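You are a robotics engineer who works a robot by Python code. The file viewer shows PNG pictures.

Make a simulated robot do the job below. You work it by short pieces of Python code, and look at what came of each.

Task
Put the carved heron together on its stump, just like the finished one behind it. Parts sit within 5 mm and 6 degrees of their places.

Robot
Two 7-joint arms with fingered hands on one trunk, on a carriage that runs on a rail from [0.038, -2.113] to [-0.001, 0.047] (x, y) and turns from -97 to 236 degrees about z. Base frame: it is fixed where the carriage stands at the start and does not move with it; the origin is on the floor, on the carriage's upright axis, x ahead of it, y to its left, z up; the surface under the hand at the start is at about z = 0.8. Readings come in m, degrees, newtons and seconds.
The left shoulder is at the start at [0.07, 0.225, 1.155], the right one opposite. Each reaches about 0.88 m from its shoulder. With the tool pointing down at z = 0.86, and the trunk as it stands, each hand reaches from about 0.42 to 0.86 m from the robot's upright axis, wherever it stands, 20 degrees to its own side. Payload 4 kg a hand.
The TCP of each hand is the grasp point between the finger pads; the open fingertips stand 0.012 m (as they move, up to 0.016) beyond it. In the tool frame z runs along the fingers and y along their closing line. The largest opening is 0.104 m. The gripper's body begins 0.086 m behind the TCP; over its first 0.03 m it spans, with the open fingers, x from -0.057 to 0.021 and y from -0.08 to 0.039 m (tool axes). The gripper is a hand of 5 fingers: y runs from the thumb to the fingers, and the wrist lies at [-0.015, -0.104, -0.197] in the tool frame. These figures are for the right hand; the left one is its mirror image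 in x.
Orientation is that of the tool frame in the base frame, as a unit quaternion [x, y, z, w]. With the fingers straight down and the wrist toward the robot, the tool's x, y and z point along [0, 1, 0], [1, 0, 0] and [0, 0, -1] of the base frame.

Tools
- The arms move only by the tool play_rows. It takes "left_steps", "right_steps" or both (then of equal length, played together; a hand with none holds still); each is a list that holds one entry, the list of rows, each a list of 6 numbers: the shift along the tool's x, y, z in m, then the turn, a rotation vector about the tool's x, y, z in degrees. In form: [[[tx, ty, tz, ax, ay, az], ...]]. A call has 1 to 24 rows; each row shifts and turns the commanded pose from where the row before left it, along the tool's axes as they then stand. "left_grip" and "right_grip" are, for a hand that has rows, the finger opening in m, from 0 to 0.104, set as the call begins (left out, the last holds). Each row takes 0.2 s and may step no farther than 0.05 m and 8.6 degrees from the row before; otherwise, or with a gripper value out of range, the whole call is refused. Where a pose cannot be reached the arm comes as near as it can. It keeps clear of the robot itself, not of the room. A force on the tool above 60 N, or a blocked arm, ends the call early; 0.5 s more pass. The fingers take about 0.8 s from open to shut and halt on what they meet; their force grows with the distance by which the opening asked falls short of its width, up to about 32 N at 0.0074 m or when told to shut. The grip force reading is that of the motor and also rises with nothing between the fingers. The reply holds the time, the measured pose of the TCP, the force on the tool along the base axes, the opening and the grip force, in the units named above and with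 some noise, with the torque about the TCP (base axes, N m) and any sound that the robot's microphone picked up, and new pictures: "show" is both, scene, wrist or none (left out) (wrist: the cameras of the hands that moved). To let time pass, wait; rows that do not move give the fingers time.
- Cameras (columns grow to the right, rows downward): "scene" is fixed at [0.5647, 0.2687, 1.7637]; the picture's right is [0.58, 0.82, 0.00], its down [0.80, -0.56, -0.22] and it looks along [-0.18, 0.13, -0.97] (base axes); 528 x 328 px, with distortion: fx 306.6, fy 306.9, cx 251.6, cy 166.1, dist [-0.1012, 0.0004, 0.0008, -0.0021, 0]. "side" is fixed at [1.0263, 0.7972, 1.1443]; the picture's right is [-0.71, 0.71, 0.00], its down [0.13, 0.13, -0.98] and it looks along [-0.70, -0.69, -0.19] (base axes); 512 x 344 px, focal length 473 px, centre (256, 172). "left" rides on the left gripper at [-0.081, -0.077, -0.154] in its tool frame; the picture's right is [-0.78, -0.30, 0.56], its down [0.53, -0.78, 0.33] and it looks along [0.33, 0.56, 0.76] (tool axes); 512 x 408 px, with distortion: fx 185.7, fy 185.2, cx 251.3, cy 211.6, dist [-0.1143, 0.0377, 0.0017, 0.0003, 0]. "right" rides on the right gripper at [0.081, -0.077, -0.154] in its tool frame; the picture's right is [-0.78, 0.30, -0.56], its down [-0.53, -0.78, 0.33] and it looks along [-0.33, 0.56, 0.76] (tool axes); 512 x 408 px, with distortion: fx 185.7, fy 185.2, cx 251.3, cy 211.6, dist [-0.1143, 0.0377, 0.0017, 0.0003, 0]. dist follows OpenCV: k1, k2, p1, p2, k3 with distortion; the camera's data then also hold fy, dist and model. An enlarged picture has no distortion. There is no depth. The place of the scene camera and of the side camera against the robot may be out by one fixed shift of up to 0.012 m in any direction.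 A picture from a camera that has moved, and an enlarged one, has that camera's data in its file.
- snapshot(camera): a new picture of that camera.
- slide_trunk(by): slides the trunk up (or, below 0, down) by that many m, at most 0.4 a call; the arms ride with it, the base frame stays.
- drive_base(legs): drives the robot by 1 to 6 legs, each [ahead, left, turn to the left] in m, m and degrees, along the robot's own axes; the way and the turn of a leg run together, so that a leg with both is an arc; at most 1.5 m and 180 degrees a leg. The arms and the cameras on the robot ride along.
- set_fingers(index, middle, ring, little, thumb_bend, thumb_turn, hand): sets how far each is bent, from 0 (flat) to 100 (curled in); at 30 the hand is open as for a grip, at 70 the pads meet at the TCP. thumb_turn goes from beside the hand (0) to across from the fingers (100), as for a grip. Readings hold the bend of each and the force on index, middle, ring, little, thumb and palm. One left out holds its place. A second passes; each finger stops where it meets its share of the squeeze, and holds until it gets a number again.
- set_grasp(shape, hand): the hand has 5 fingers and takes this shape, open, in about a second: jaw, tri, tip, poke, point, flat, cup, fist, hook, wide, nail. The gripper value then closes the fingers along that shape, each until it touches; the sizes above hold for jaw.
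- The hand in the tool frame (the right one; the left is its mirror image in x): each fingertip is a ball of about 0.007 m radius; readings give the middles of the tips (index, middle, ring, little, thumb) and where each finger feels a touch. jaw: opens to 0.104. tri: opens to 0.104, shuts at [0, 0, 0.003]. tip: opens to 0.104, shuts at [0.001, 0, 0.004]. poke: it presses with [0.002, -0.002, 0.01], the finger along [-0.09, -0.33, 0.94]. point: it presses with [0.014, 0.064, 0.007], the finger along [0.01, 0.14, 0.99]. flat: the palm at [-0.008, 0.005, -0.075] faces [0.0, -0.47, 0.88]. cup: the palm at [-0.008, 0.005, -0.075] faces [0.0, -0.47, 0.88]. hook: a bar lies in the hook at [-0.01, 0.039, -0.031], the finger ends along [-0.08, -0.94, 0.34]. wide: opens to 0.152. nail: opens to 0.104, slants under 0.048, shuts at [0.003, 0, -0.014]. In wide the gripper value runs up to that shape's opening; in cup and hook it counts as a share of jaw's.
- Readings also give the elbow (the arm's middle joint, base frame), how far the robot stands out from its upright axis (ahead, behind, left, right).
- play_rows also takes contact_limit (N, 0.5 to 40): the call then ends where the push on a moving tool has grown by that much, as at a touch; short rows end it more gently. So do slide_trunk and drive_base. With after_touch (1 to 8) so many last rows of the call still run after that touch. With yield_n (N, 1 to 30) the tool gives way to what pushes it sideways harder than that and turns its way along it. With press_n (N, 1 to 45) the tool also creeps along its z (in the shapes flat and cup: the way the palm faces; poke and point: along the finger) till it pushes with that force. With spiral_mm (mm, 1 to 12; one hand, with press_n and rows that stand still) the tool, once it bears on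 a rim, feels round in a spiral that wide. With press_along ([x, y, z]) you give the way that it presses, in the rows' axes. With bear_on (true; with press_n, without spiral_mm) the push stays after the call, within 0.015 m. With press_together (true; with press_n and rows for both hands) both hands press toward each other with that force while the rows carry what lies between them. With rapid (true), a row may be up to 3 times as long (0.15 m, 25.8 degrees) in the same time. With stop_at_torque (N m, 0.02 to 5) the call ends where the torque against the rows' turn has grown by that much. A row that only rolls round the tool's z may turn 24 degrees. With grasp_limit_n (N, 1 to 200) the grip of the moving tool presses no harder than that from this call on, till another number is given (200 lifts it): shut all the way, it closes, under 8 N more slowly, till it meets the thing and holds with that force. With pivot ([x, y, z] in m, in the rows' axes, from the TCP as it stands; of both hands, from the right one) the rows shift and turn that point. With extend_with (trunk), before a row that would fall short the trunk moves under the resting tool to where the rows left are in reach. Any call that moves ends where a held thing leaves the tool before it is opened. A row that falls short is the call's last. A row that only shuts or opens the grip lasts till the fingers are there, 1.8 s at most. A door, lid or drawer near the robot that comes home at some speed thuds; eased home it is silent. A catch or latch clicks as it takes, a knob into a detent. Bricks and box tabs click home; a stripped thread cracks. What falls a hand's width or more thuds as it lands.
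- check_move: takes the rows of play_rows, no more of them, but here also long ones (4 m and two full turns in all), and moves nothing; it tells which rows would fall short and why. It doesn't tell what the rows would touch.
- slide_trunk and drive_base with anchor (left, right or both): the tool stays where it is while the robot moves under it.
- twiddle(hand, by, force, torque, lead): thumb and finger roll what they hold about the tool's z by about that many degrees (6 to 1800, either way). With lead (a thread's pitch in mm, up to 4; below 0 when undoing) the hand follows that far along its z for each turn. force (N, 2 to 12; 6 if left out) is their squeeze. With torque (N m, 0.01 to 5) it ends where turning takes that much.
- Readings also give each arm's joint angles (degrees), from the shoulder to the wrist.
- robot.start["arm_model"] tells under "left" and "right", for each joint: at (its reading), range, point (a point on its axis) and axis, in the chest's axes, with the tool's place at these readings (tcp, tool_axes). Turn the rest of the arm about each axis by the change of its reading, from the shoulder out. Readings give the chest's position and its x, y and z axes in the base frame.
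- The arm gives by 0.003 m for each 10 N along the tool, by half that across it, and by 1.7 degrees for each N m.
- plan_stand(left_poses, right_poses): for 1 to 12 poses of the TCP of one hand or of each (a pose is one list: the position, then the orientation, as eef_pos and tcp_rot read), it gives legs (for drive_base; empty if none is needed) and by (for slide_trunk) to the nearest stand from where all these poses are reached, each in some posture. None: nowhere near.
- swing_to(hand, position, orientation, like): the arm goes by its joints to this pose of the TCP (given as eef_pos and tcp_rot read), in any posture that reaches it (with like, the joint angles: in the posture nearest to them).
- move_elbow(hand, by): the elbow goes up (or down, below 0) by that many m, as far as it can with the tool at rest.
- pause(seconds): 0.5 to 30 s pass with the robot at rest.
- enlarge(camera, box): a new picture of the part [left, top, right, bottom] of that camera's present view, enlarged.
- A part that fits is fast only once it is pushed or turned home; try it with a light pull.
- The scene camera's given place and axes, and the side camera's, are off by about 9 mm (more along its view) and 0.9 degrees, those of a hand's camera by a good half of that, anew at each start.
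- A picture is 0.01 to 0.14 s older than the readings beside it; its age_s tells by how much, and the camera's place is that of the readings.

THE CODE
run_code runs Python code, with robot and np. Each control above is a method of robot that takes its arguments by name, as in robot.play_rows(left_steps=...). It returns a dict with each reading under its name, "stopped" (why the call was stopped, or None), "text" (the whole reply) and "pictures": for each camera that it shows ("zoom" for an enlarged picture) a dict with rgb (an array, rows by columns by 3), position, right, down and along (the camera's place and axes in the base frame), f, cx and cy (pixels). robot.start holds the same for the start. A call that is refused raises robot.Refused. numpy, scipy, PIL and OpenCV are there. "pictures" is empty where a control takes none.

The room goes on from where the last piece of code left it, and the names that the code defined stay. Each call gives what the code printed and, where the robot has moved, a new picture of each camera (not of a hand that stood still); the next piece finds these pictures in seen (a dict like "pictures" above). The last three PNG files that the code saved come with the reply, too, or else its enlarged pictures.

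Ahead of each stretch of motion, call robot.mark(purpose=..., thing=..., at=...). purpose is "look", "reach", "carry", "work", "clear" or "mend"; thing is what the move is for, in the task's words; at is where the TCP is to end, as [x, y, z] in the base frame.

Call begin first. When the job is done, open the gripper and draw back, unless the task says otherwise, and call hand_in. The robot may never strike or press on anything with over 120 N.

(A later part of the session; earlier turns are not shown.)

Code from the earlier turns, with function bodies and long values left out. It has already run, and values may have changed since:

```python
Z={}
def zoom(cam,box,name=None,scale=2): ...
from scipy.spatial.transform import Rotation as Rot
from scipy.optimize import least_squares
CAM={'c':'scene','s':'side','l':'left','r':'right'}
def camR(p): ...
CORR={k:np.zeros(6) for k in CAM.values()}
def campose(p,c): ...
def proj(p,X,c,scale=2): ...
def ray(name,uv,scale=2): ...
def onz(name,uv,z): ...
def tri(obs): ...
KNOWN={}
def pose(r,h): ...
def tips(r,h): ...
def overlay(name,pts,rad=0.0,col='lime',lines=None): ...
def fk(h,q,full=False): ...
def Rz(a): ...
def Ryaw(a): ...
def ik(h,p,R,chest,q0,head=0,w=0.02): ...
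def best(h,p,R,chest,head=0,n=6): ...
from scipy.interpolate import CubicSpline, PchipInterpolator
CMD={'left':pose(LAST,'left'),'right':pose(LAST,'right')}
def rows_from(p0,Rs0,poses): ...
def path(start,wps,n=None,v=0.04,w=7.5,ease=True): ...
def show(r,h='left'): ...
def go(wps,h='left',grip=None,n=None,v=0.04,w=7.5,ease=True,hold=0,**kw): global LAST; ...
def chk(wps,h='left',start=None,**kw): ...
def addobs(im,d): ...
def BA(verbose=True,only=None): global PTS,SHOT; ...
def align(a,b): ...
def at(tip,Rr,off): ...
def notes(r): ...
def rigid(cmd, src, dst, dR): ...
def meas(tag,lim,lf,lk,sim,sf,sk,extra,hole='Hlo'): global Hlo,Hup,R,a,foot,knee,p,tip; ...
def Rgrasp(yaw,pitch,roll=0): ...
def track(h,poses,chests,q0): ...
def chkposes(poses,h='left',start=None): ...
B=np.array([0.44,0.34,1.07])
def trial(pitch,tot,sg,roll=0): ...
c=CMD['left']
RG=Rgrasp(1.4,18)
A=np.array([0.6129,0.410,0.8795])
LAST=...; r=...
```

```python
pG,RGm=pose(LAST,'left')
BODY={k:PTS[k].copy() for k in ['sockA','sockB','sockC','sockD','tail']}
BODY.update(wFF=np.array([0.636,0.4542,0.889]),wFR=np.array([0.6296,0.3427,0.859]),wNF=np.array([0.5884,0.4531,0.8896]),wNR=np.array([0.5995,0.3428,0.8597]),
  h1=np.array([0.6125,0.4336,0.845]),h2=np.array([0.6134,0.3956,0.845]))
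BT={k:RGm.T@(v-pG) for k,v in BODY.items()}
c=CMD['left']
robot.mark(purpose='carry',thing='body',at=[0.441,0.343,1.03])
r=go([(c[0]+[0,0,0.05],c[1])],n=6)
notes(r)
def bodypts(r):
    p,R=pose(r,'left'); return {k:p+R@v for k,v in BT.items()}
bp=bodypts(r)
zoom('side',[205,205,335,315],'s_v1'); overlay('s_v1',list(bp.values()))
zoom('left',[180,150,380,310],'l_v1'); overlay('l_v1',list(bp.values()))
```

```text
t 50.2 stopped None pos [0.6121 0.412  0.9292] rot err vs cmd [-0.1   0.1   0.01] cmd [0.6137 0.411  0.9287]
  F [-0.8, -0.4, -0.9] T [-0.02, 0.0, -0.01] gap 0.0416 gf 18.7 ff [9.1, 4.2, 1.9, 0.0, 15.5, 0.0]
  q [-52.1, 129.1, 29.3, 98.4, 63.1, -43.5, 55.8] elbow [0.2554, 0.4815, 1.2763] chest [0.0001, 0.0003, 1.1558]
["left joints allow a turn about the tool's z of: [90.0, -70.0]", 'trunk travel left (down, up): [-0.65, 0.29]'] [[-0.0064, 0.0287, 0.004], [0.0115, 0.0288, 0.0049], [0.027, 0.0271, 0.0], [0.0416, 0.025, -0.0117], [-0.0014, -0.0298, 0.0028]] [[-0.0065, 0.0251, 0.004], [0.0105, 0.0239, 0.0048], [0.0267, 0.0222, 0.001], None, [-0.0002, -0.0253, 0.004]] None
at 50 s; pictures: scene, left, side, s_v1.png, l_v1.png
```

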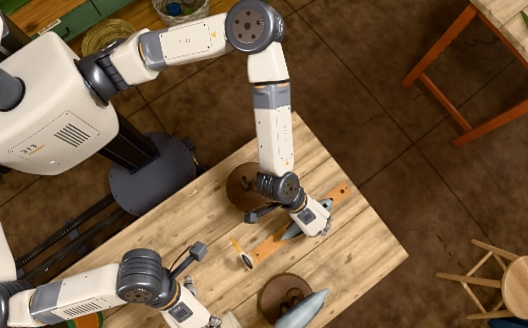

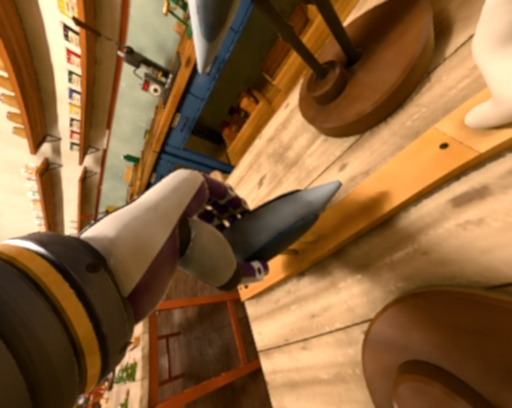

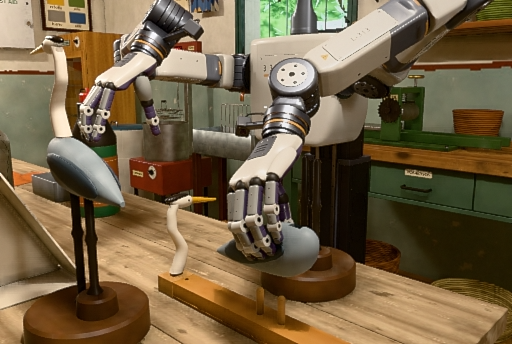

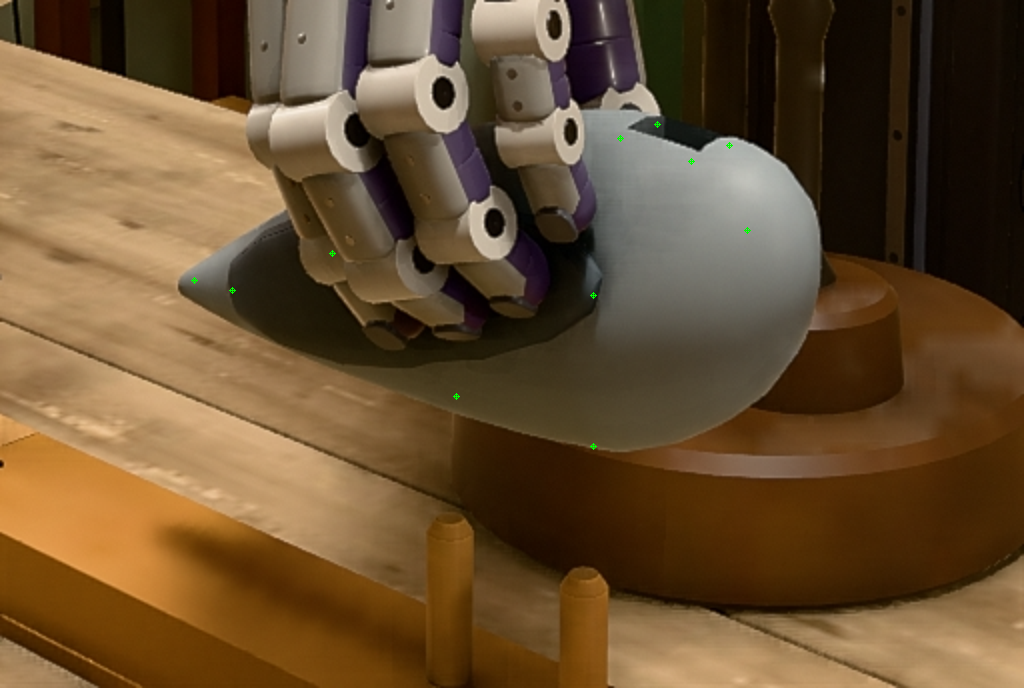

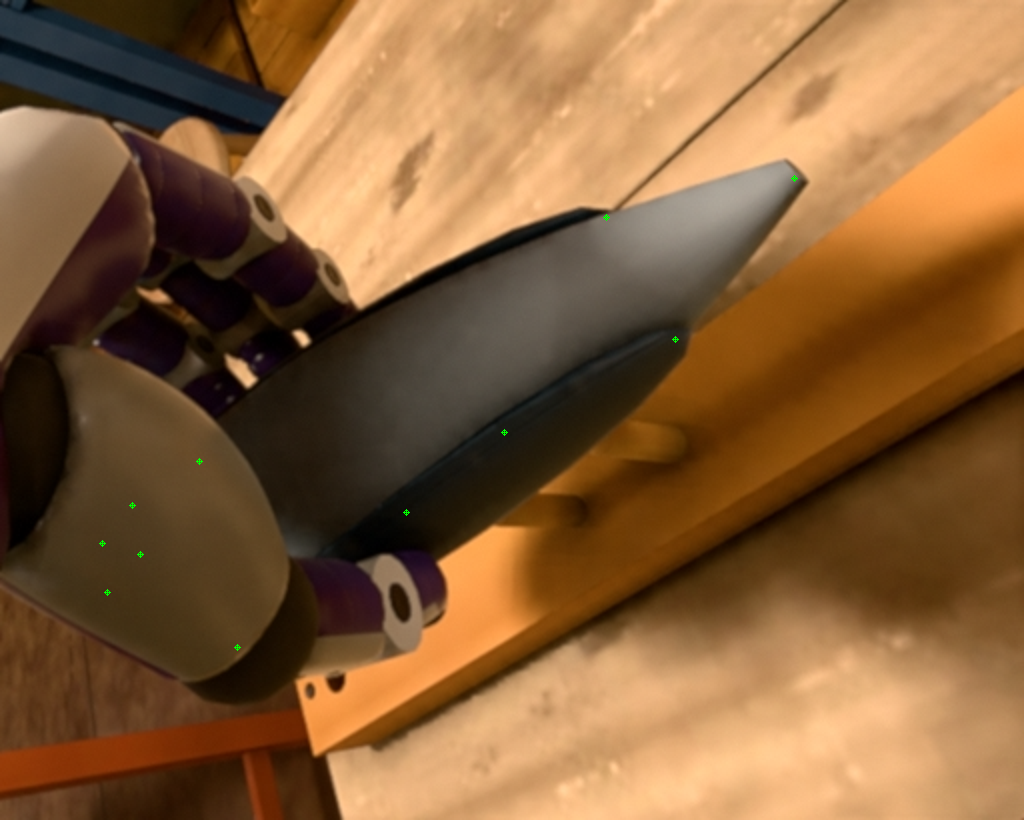

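```python
addobs('s_t1',{'LtopS':(445,88),'StopS':(510,107),'SkneeS':(506,366)}); addobs('l_r1',{'SkneeS':(355,343)})
PTS['StopS']=np.array([0.4468,0.3579,1.0165]); KNOWN['StopS']=(np.array([0.4468,0.3579,1.0168]),(0.002,0.002,0.001))
BA(only=['LtopS','StopS','SkneeS','Hup','Hlo'])
# body in hand, from the commanded lift (less reading noise)
pGc=(pG+(pose(LAST,'left')[0]-[0,0,0.05]))/2
BT={k:RGm.T@(v-pGc) for k,v in BODY.items()}
Lt,St=PTS['LtopS'],PTS['StopS']
mid=(Lt+St)/2; hd=np.degrees(np.arctan2(*(Lt-St)[[1,0]]))%360
h0=np.degrees(np.arctan2(*(BODY['h1']-BODY['h2'])[[1,0]])); turn=hd-h0; print('heading',hd,h0,turn,np.linalg.norm((Lt-St)[:2]))
hm=(BODY['h1']+BODY['h2'])/2
c=CMD['left']
RF=Rz(turn)@c[1]
pF=np.array([mid[0],mid[1],0.845+0.1503])+Rz(turn)@(pGc-hm); print('final tcp',pF)
N=24
u=np.arange(1,N+1)/N
def sm(u,a=0.12,b=0.18):
    # trapezoid speed profile
    g=np.linspace(0,1,1001); v=np.minimum(1,np.minimum(g/a,(1-g)/b))+0.05; s=np.cumsum(v); s-=s[0]; return np.interp(u,g,s/s[-1])
s=sm(u)
f=PchipInterpolator([0,0.2,0.42,0.7,0.9,1],np.array([c[0],[0.605,0.42,1.02],[0.555,0.425,1.075],[0.48,0.385,1.09],[0.446,0.349,1.08],pF+[0,0,0.034]]))
carry=[(f(x),Rz(turn*x)@c[1]) for x in s]
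rows=np.array(rows_from(*c,carry)); print(np.linalg.norm(rows[:,:3],axis=1).max(),np.linalg.norm(rows[:,3:],axis=1).max())
_=chkposes(carry[:-2]+[carry[-1],(pF-[0,0,0.003],RF)])
```

```text
scene [ -1.0649   5.56   -12.9919] [ 0.07   -1.0055 -0.4746]
side [  5.2753   8.4588 -12.786 ] [-0.1993 -0.3397  0.097 ]
left [ 2.0128  6.2111 -2.2079] [ 0.2937 -0.3063 -0.4764]
right [ 2.2777  0.6043 13.0604] [ 0.1444 -0.8068 -0.445 ]
Hup [0.4466 0.3578 0.865 ] sd [0.4 0.4 0.5] {'c_stump': (0, 0), 'l_stump': (0, 0), 's_legs': (0, 0), 'l_d1': (0, 0), 's_d1': (1, 0), 'l_e1': (-1, -1), 'l_f1': (1, 1), 's_f1': (0, 0), 'l_g1': (1, 0), 'l_h1': (0, 0), 'l_i1': (0, 0), 'l_j1': (0, 0), 's_n1': (0, 0), 'c_m1': (2, 1), 's_p1': (0, 0), 'l_p1': (-1, 0), 'l_q1': (0, -2)}
Hlo [0.4332 0.3222 0.8398] sd [0.5 0.4 0.8] {'c_stump': (1, 0), 'l_stump': (1, 0), 'c_d1': (1, 0), 'l_e1': (0, 1), 'l_f1': (1, -1), 'l_g1': (-1, 0), 'l_h1': (0, 0), 'l_i1': (0, 1), 'l_j1': (0, -1)}
LtopS [0.4324 0.3222 1.0148] sd [0.5 0.4 0.6] {'l_p1': (1, -1), 'c_m1': (2, 2), 'l_q1': (0, 1), 's_t1': (1, -2)}
StopS [0.4476 0.3583 1.0151] sd [1.6 1.3 0.7] {'s_t1': (0, -2)}
SkneeS [0.4452 0.3568 0.9373] sd [0.7 0.6 0.7] {'s_t1': (-1, 0), 'l_r1': (0, 0)}
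heading 247.16695528755838 91.35675165594199 155.8102036316164 0.03919934998251325
final tcp [0.4421 0.3431 1.0305]
0.02257949251980254 7.574107120981516
24 every row is in reach
left fingertips at the last pose, as now bent (base frame): [[0.416, 0.36, 1.023], [0.41, 0.345, 1.029], [0.406, 0.331, 1.037], [0.404, 0.321, 1.053], [0.468, 0.333, 1.026]]
at 50 s; pictures: scene, side
```

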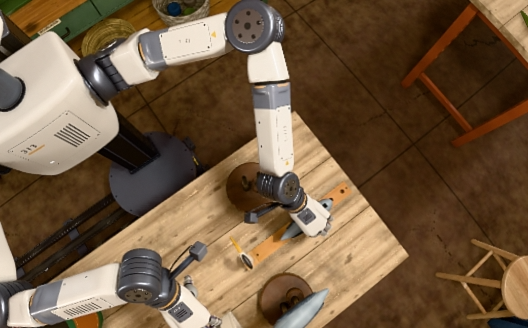

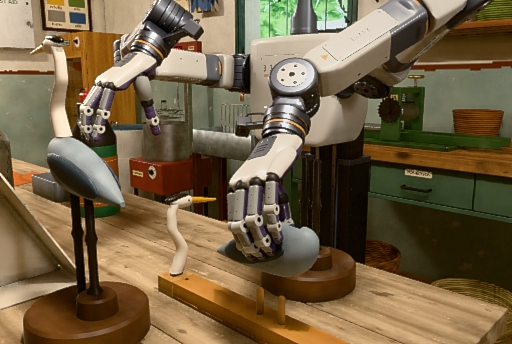

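```python
def play(poses,h='left',**kw):
    global LAST
    r=robot.play_rows(**{h+'_steps':[rows_from(*CMD[h],poses)]},**kw); LAST=r
    CMD[h]=poses[-1] if not r['stopped'] else pose(r,h)
    show(r,h); notes(r); return r
turn=157.0
carry=[(f(x),Rz(turn*x)@c[1]) for x in s]
r=play(carry)
bp=bodypts(r)
zoom('side',[265,105,365,185],'s_w1'); overlay('s_w1',list(bp.values()))
zoom('left',[180,150,380,310],'l_w1'); overlay('l_w1',list(bp.values()))
zoom('scene',[207,140,305,215],'c_w1'); overlay('c_w1',list(bp.values()))
```

```text
t 55.3 stopped None pos [0.4413 0.3437 1.066 ] rot err vs cmd [0.03 0.4  0.17] cmd [0.4421 0.3431 1.0645]
  F [0.7, 0.7, -2.5] T [0.02, 0.04, 0.04] gap 0.0409 gf 18.0 ff [9.3, 4.8, 2.4, 0.0, 16.1, 0.1]
  q [-40.7, 141.3, 26.5, 85.3, 144.0, -110.0, 170.7] elbow [0.26, 0.4312, 1.3477] chest [0.0019, -0.0008, 1.1545]
["left joints allow a turn about the tool's z of: [340.0, -10.0]", 'trunk travel left (down, up): [-0.65, 0.29]'] [[-0.0064, 0.0287, 0.004], [0.0115, 0.0288, 0.0049], [0.027, 0.0271, 0.0], [0.0416, 0.025, -0.0117], [0.0008, -0.0301, 0.0034]] [[-0.0044, 0.0254, 0.0027], [0.0108, 0.0244, 0.0054], [0.0269, 0.0217, 0.001], None, [-0.0001, -0.0246, 0.0037]] None
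at 55 s; pictures: scene, left, side, s_w1.png, l_w1.png, c_w1.png
```

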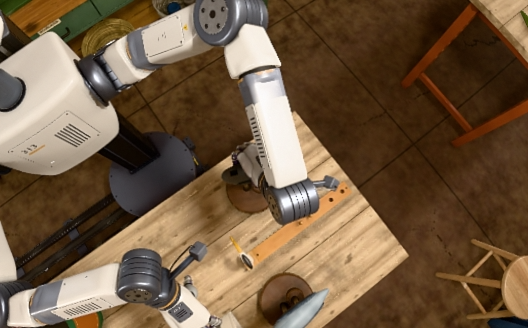

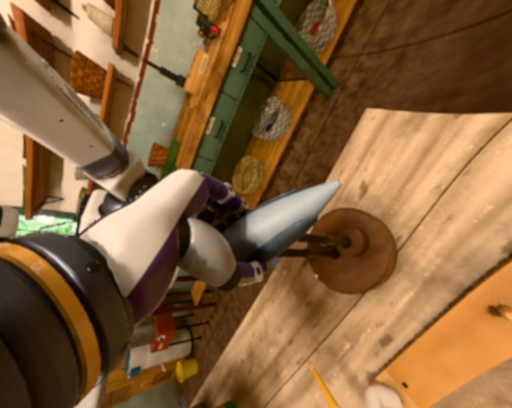

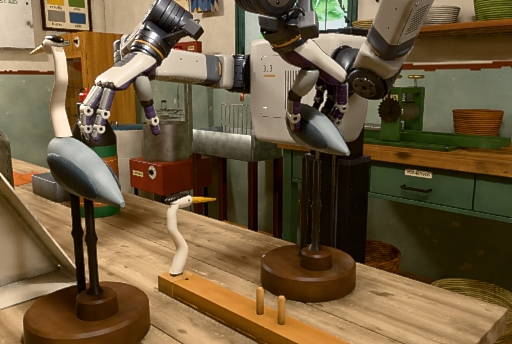

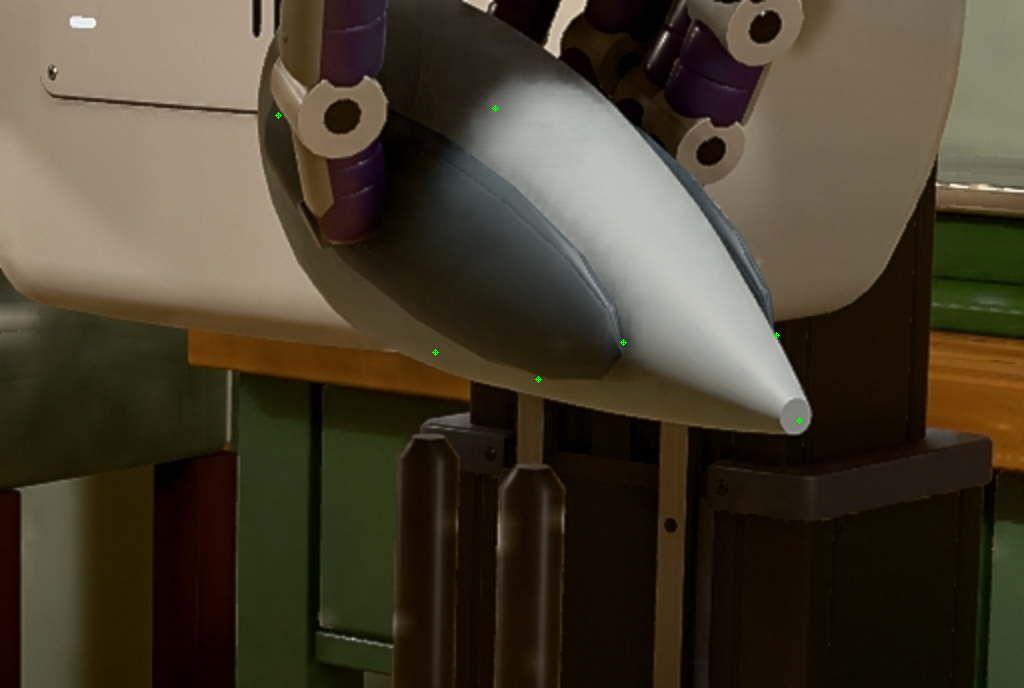

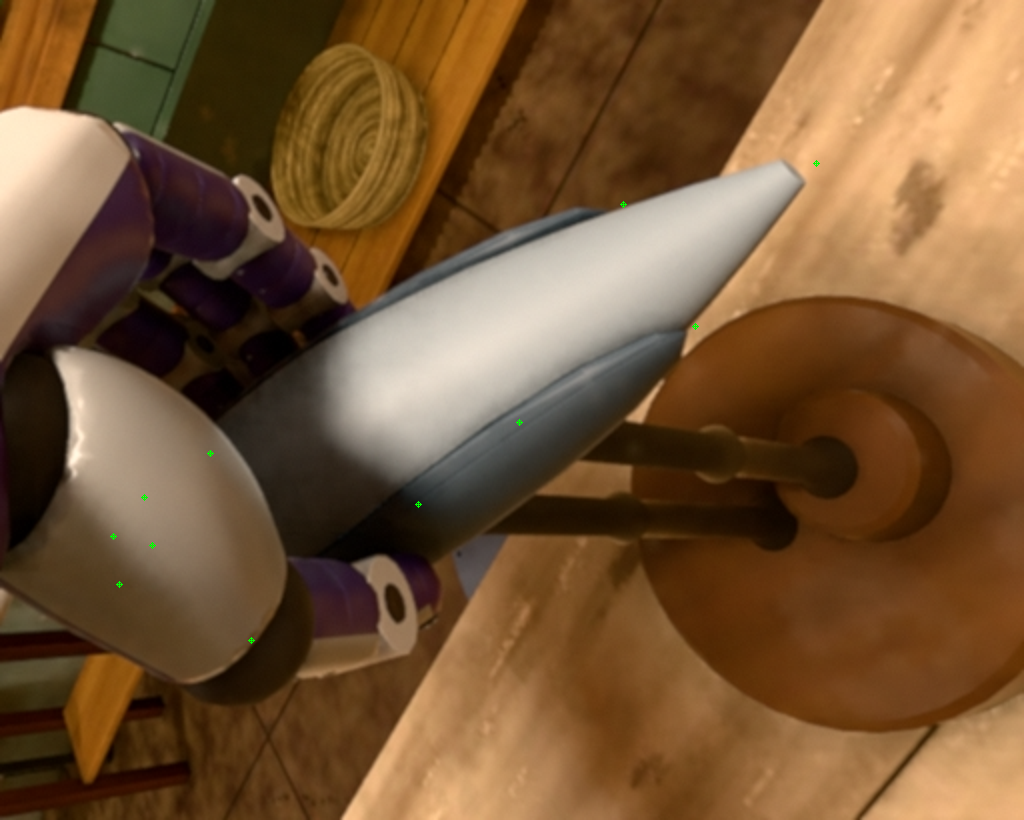

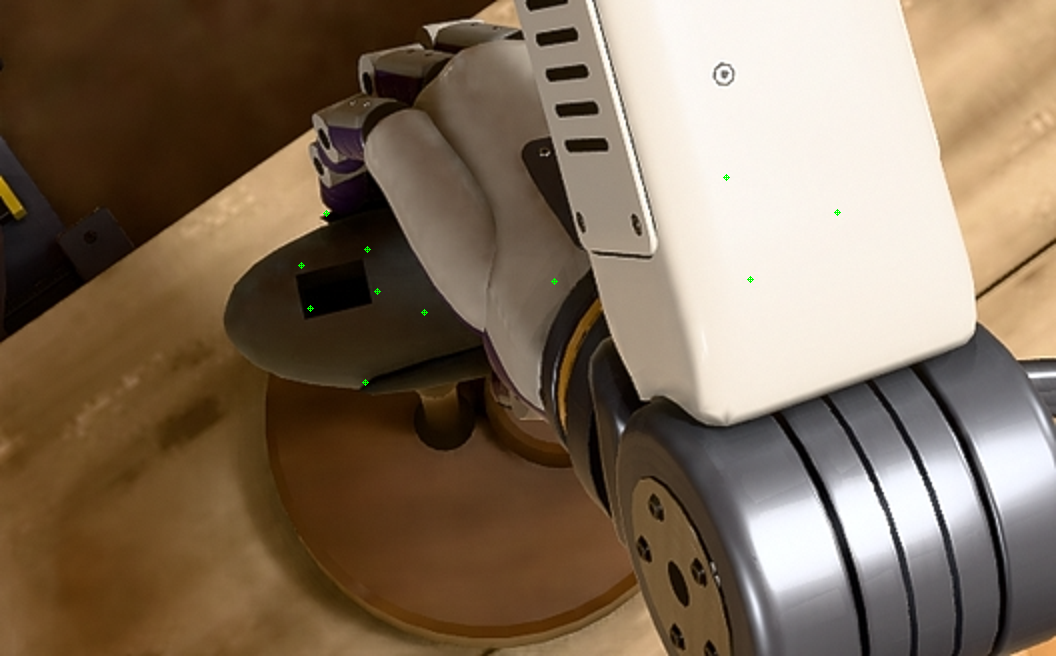

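```python
zoom('left',[270,200,400,300],'l_w2')
zoom('scene',[212,155,262,195],'c_w2')
addobs('l_w1',{'SkneeS':(718,454),'LkneeS':(624,517),'LfootS':(772,523),'SfootS':(828,467),'tailW':(792,172)})
addobs('s_t1',{'SfootS':(499,597)}); addobs('l_r1',{'SfootS':(540,408)})
addobs('s_w1',{'LtopS':(428,437),'StopS':(532,467),'tailW':(795,415)})
BA(only=['LtopS','StopS','SkneeS','SfootS','LkneeS','LfootS','tailW'])
def fitbody(obs,init,prior=(0.003,0.02),shot=None):
    # obs: {(image,key):uv}; init: {key:xyz}
    c0=(init['h1']+init['h2'])/2
    def P(x,k): return c0+x[:3]+Rot.from_rotvec(x[3:6]).as_matrix()@(init[k]-c0)
    def res(x):
        o=[(proj(Z[im],P(x,k),CORR[CAM[im[0]]])-np.array(uv))/2 for (im,k),uv in obs.items()]
        if shot: o+=[(P(x,k)-v)/sg for k,(v,sg) in shot.items()]
        return np.concatenate(o+[x[:3]/prior[0],x[3:6]/prior[1]])
    s_=least_squares(res,np.zeros(6),x_scale=0.01)
    print('shift',s_.x[:3]*1000,'turn',np.degrees(s_.x[3:]),'res',np.round(res(s_.x)*2,1))
    return {k:P(s_.x,k) for k in init},s_.x
obs={('c_w1','sockA'):(305,319),('c_w1','sockB'):(296,276),('c_w1','sockC'):(363,259),('c_w1','sockD'):(372,302),('s_w1','tail'):(795,415)}
bf,x=fitbody(obs,bp,prior=(0.003,0.008),shot={'tail':(PTS['tailW'],0.001)})
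print('h1',bf['h1'],'L',PTS['LtopS'],'\nh2',bf['h2'],'S',PTS['StopS'])
```

```text
scene [ -0.4585   6.6073 -13.6626] [ 0.1484 -1.0742 -0.4722]
side [  5.249    8.9491 -12.5875] [-0.1502 -0.3375  0.0839]
left [ 2.1265  5.918  -2.6012] [ 0.2636 -0.2551 -0.4759]
right [ 2.3468  0.5883 13.0567] [ 0.1095 -0.8071 -0.5026]
LtopS [0.4322 0.3218 1.0147] sd [0.4 0.3 0.5] {'l_p1': (1, -1), 'c_m1': (2, 2), 'l_q1': (0, 1), 's_t1': (0, -1), 's_w1': (1, 0)}
LkneeS [0.432  0.3216 0.9383] sd [0.4 0.4 0.6] {'l_p1': (0, 0), 's_p1': (0, -1), 'l_q1': (1, 0), 'l_w1': (2, 0)}
LfootS [0.4323 0.3214 0.8428] sd [0.4 0.4 1.3] {'l_p1': (0, 0), 'c_m1': (-1, 0), 'l_q1': (-1, 0), 'l_w1': (0, 0)}
StopS [0.4475 0.3584 1.015 ] sd [1.6 1.3 0.5] {'s_t1': (1, -1), 's_w1': (0, 0)}
SkneeS [0.4449 0.3564 0.9375] sd [0.5 0.5 0.6] {'s_t1': (-1, 0), 'l_r1': (0, 0), 'l_w1': (0, 0)}
SfootS [0.4452 0.3567 0.8663] sd [0.5 0.5 0.7] {'l_w1': (0, 0), 's_t1': (1, 0), 'l_r1': (0, 0)}
tailW [0.4742 0.4331 1.0355] sd [0.6 0.5 0.5] {'l_w1': (0, 0), 's_w1': (0, 0)}
shift [ 0.3989 -2.2274  0.1711] turn [0.3922 0.3408 0.8344] res [ 1.  -0.2 -0.4 -0.3 -1.4 -0.3  0.5 -1.2 -0.9  0.3  1.8  0.9  0.2  0.3 -1.5  0.1  1.7  1.5  3.6]
h1 [0.4327 0.3206 1.031 ] L [0.4322 0.3218 1.0147] 
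h2 [0.446  0.3562 1.031 ] S [0.4475 0.3584 1.015 ]
at 55 s; pictures: l_w2.png, c_w2.png
```

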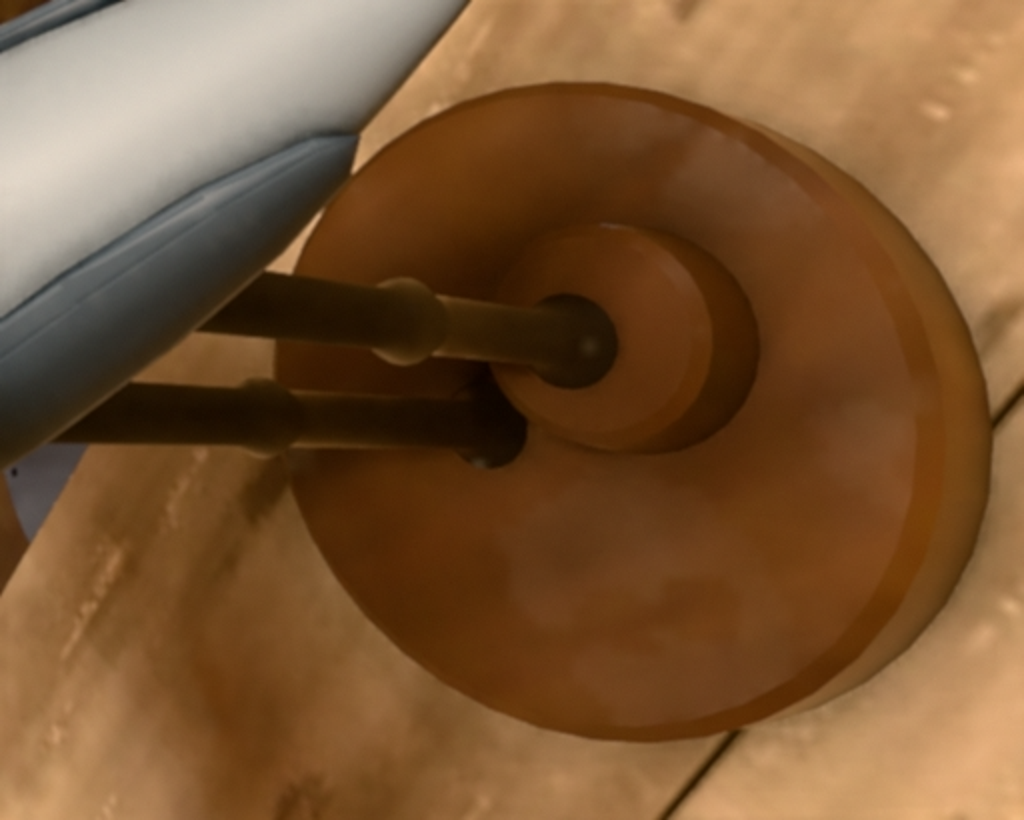

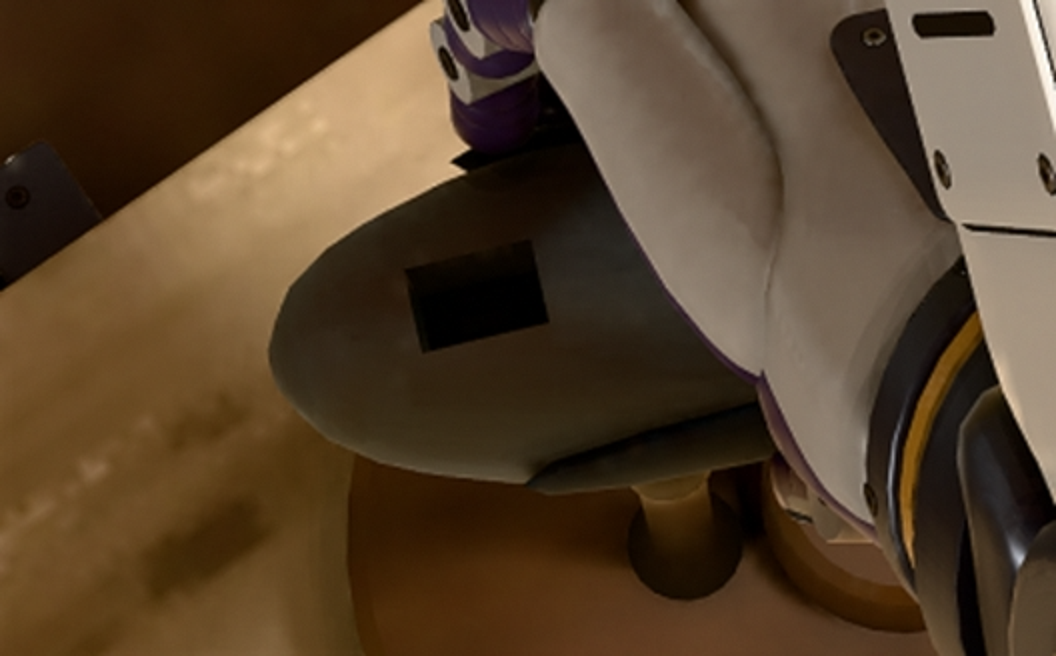

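```python
c=CMD['left']; d=np.array([-0.0007,0.0008,0])
_=chk([(c[0]+d-[0,0,0.008],c[1]),(c[0]+d-[0,0,0.04],c[1])],n=10,ease=False)
r=go([(c[0]+d-[0,0,0.008],c[1]),(c[0]+d-[0,0,0.04],c[1])],n=10,ease=False,contact_limit=5)
notes(r)
bp=bodypts(r)
zoom('side',[265,115,365,195],'s_x1'); overlay('s_x1',list(bp.values()))
zoom('left',[180,150,380,310],'l_x1')
zoom('scene',[212,155,262,195],'c_x1')
```

```text
10 every row is in reach
left fingertips at the last pose, as now bent (base frame): [[0.415, 0.359, 1.02], [0.409, 0.344, 1.026], [0.406, 0.331, 1.035], [0.404, 0.32, 1.051], [0.467, 0.332, 1.024]]
t 58.0 stopped stopped in row 10 (left hand): the force on the tool changed by as much as was asked; the commanded pose now lies on the row's line, as far along as the tool got pos [0.441  0.3449 1.0323] rot err vs cmd [0. 0. 0.] cmd [0.441  0.3449 1.0323]
  F [1.1, -0.3, -1.9] T [0.0, -0.08, -0.04] gap 0.0406 gf 18.5 ff [9.8, 4.4, 2.1, 0.0, 16.5, 0.0]
  q [-43.8, 139.9, 26.7, 87.1, 142.0, -106.1, 171.2] elbow [0.2646, 0.4368, 1.3369] chest [0.0006, -0.0002, 1.1555]
["left joints allow a turn about the tool's z of: [350.0, -10.0]", 'trunk travel left (down, up): [-0.65, 0.29]', "stopped in row 10 (left hand): the force on the tool changed by as much as was asked; the commanded pose now lies on the row's line, as far along as the tool got"] [[-0.0064, 0.0287, 0.004], [0.0115, 0.0288, 0.0049], [0.027, 0.0271, 0.0], [0.0416, 0.025, -0.0117], [0.0002, -0.0285, 0.0033]] [[-0.0054, 0.0244, 0.0042], [0.0097, 0.024, 0.0052], [0.0272, 0.0218, 0.0006], None, [0.0006, -0.0254, 0.0042]] None
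at 58 s; pictures: scene, left, side, s_x1.png, l_x1.png, c_x1.png
```

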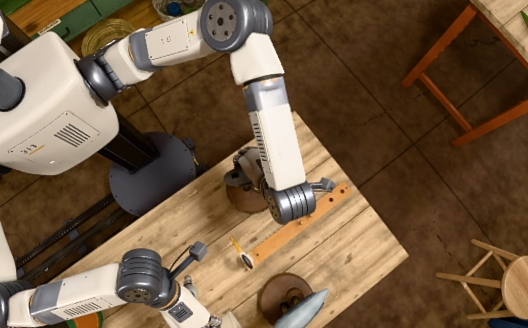

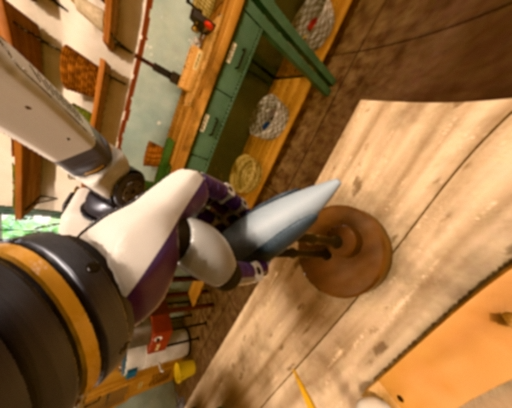

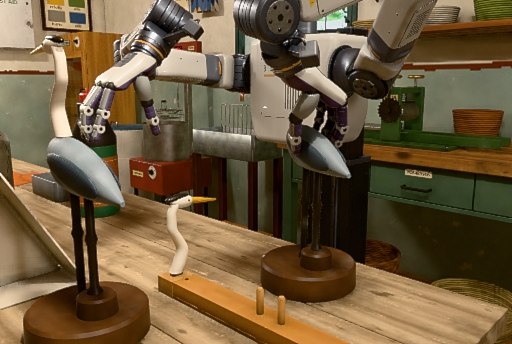

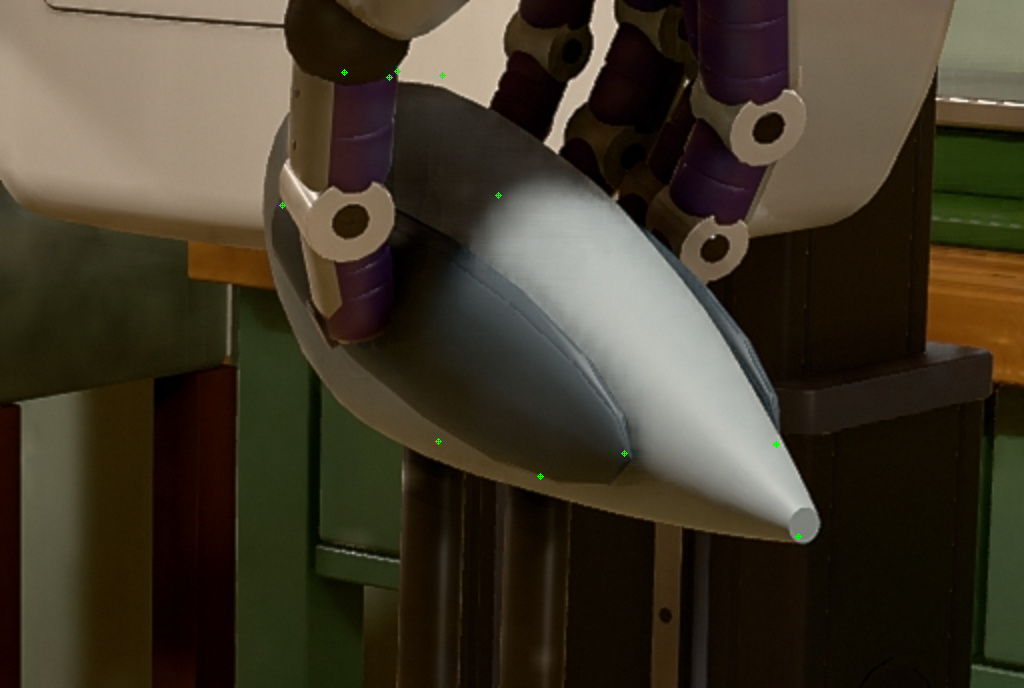

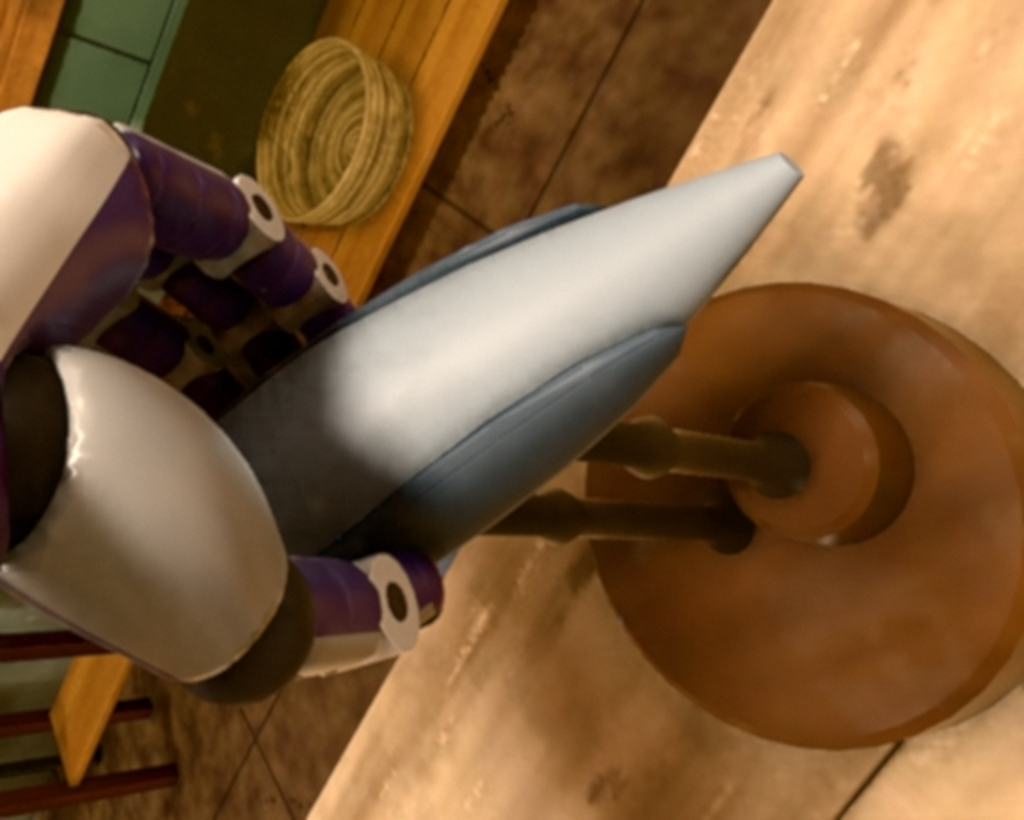

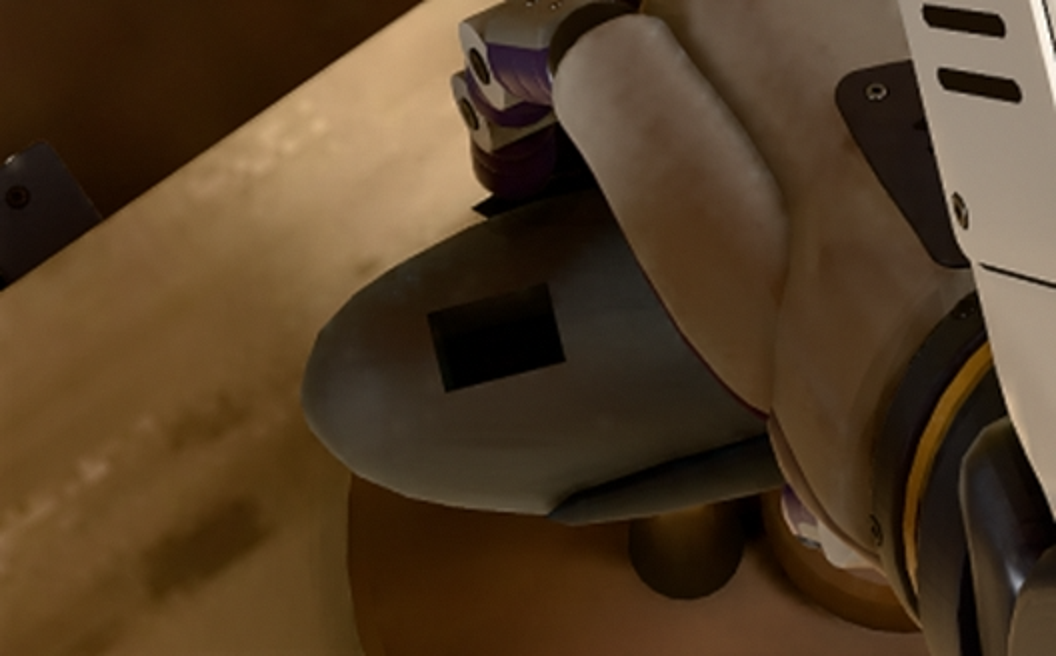

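```python
obs={('c_x1','sockA'):(444,393),('c_x1','sockB'):(427,315),('c_x1','sockC'):(549,283),('c_x1','sockD'):(567,361),('s_x1','tail'):(804,525)}
bf,x=fitbody(obs,bp,prior=(0.003,0.008))
print({k:v for k,v in bf.items() if k in ['h1','h2','tail','sockA']},'model tail',PTS['mtail'],'orig tail',PTS['tail'])
print(tri({'s_x1':(804,525),'l_x1':(790,164)}))
```

```text
shift [-0.0487 -1.8246  0.1003] turn [1.0092 0.4864 1.3634] res [ 3.3 -0.5  0.9  0.  -2.8  0.3 -0.5 -2.  -2.7  0.3 -0.  -1.2  0.1  4.4  2.1  5.9]
{'sockA': array([0.4286, 0.2918, 1.0653]), 'tail': array([0.4737, 0.4354, 1.0028]), 'h1': array([0.4322, 0.3222, 0.9971]), 'h2': array([0.4452, 0.3579, 0.9974])} model tail [0.7741 0.3352 0.9995] orig tail [0.6148 0.3127 0.8499]
[0.4715 0.4344 1.0024]
at 58 s; pictures: none, as the robot has not moved
```

```python
NECK={}
NECK['capF']=tri({'c_neck':(490,367),'r_neck':(550,382),'s_neck':(437,62)})
NECK['capR']=tri({'c_neck':(623,569),'r_neck':(745,162),'s_neck':(283,104),'l_model':(640,445)})
NECK['eyeP']=tri({'c_neck':(543,362),'r_neck':(514,335),'s_neck':(440,100),'l_model':(697,505)})
NECK['eyeM']=tri({'c_neck':(468,417),'r_neck':(635,390)})
NECK['beak']=PTS['beak'].copy()
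NECK['beakBase']=tri({'c_neck':(480,347),'r_neck':(533,418),'s_neck':(460,99),'l_model':(742,503)})
NECK['base']=tri({'s_neck':(357,570),'l_model':(682,718),'l_h2':(812,140)})
for k,v in NECK.items(): print(k,v)
def ony(name,uv,y):
    t,d=ray(name,uv); return t+d*(y-t[1])/d[1]
for uv in [(380,53),(385,150),(325,125),(328,200),(330,295),(392,410),(313,590),(340,603),(401,583)]: print(uv,ony('s_neck',uv,0.2085))
print('head width',onz('c_neck',(492,462),0.946),onz('c_neck',(580,405),0.946))
zoom('side',[165,255,200,285],'s_nb')
```

```text
capF [0.5872 0.2069 0.9564]
capR [0.6317 0.2078 0.9534]
eyeP [0.5925 0.2155 0.9497]
eyeM [0.5924 0.1981 0.9524]
beak [0.5301 0.2061 0.9381]
beakBase [0.5829 0.2074 0.9469]
base [0.6167 0.2084 0.8322]
(380, 53) [0.6047 0.2085 0.962 ]
(385, 150) [0.6043 0.2085 0.9376]
(325, 125) [0.6214 0.2085 0.9472]
(328, 200) [0.6213 0.2085 0.9285]
(330, 295) [0.6218 0.2085 0.9048]
(392, 410) [0.6048 0.2085 0.8712]
(313, 590) [0.63   0.2085 0.8315]
(340, 603) [0.6223 0.2085 0.8257]
(401, 583) [0.6039 0.2085 0.8254]
head width [0.6016 0.1969 0.946 ] [0.6025 0.2166 0.946 ]
at 58 s; pictures: s_nb.png
```

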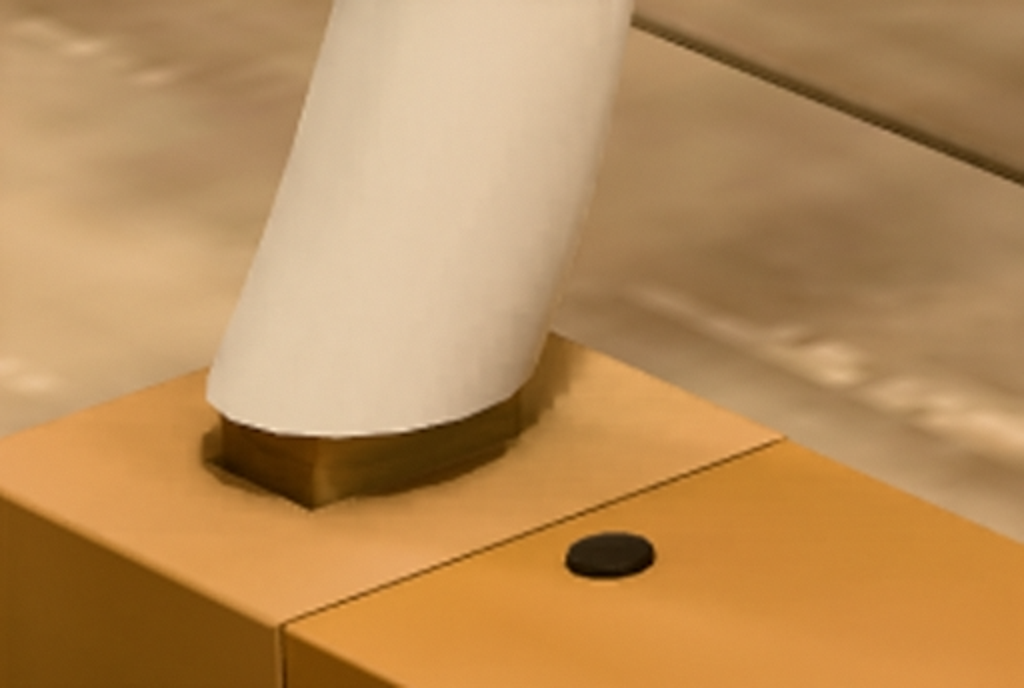

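```python
c=CMD['left']
RN=Ryaw(-88.4); Npos=np.array([0.6035,0.2070,0.950])
up=c[0]+[0.004,0.004,0.068]
# after the rise: a CW unwinding turn with the pitch fading out
def Rmix(u):
    yaw=158.4+(-88.4-158.4)*u; Rn=Rgrasp(yaw,18*(1-u))
    dev=Rot.from_matrix(Rgrasp(158.4,18).T@c[1]).as_rotvec()*(1-u)
    return Rn@Rot.from_rotvec(dev).as_matrix()
f=PchipInterpolator([0,0.25,0.55,0.8,0.93,1],np.array([up,[0.48,0.385,1.125],[0.55,0.375,1.115],[0.595,0.30,1.07],[0.603,0.23,1.02],Npos+[0,0,0.04]]))
s=sm(np.arange(1,34)/33,0.05,0.12)
way=[(c[0]+(up-c[0])*x,c[1]) for x in [0.15,0.45,0.8]]+[(f(x),Rmix(x)) for x in s]
rows=np.array(rows_from(*c,way)); print(len(rows),np.linalg.norm(rows[:,:3],axis=1).max(),np.linalg.norm(rows[:,3:],axis=1).max())
_=chkposes(way[:3]+way[3::2]+[(Npos,RN)])
```

```text
36 0.024051152514011097 8.164646732043954
21 every row is in reach
left fingertips at the last pose, as now bent (base frame): [[0.597, 0.177, 0.947], [0.614, 0.178, 0.947], [0.63, 0.18, 0.951], [0.645, 0.182, 0.963], [0.602, 0.235, 0.948]]
at 58 s; pictures: scene, side
```

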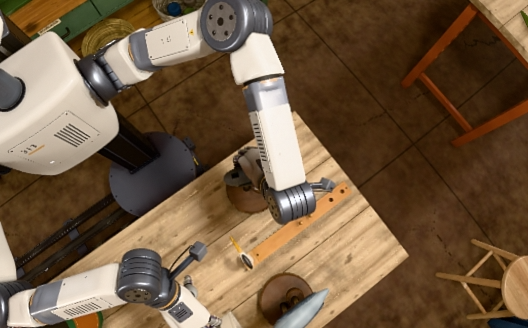

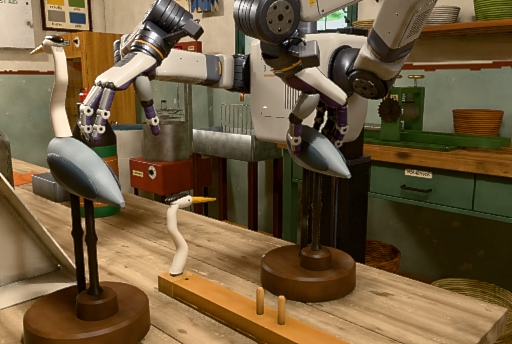

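```python
robot.mark(purpose='clear',thing='body',at=[float(x) for x in up])
r=robot.play_rows(left_steps=[[[0]*6]],left_grip=0.075); LAST=r; show(r)
if max(r['left_finger forces'])<0.6:
    r=play(way[:4])
    robot.mark(purpose='reach',thing='neck',at=[float(x) for x in Npos])
    r=play(way[4:27],left_grip=0.05)
zoom('side',[265,115,365,195],'s_y1')
zoom('scene',[207,140,305,215],'c_y1')
```

```text
t 59.3 stopped None pos [0.4409 0.3447 1.0326] rot err vs cmd [0. 0. 0.] cmd [0.441  0.3449 1.0323]
  F [0.3, 0.8, -0.5] T [0.0, -0.05, -0.01] gap 0.0755 gf 0.1 ff [0.0, 0.0, 0.0, 0.0, 0.0, 0.1]
  q [-43.8, 140.0, 26.7, 87.1, 142.1, -106.1, 171.2] elbow [0.2646, 0.4368, 1.3369] chest [0.0005, -0.0002, 1.1556]
t 60.5 stopped None pos [0.4471 0.3513 1.103 ] rot err vs cmd [-0.34  0.14  0.31] cmd [0.4461 0.3515 1.1021]
  F [-0.4, -0.8, 0.2] T [-0.01, 0.0, 0.03] gap 0.0758 gf 0.0 ff [0.0, 0.0, 0.0, 0.0, 0.0, 0.1]
  q [-38.9, 142.4, 27.6, 81.4, 143.3, -115.5, 167.1] elbow [0.2583, 0.4255, 1.3553] chest [0.0006, -0.0004, 1.1556]
["left joints allow a turn about the tool's z of: [300.0, -10.0]", 'trunk travel left (down, up): [-0.65, 0.29]'] [[-0.0053, 0.0446, 0.0042], [0.0113, 0.0442, 0.0041], [0.0286, 0.0452, 0.0014], [0.0413, 0.0425, -0.0141], [-0.0002, -0.0451, 0.0024]] None None
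t 65.5 stopped None pos [0.5915 0.3133 1.0781] rot err vs cmd [-0.01  0.03 -0.01] cmd [0.5913 0.3136 1.0785]
  F [-0.7, -1.0, 0.3] T [0.01, 0.02, 0.02] gap 0.0498 gf 0.1 ff [0.0, 0.0, 0.0, 0.0, 0.0, 0.0]
  q [-44.6, 121.5, 49.3, 96.5, 108.4, -50.7, -1.4] elbow [0.2126, 0.5079, 1.2801] chest [0.0005, -0.0001, 1.1559]
["left joints allow a turn about the tool's z of: [100.0, -130.0]", 'trunk travel left (down, up): [-0.65, 0.29]'] [[-0.0055, 0.0316, 0.0036], [0.0109, 0.0317, 0.0041], [0.0274, 0.032, 0.0016], [0.0437, 0.0348, -0.0128], [0.0002, -0.0319, 0.0027]] None None
at 66 s; pictures: scene, left, side, s_y1.png, c_y1.png
```

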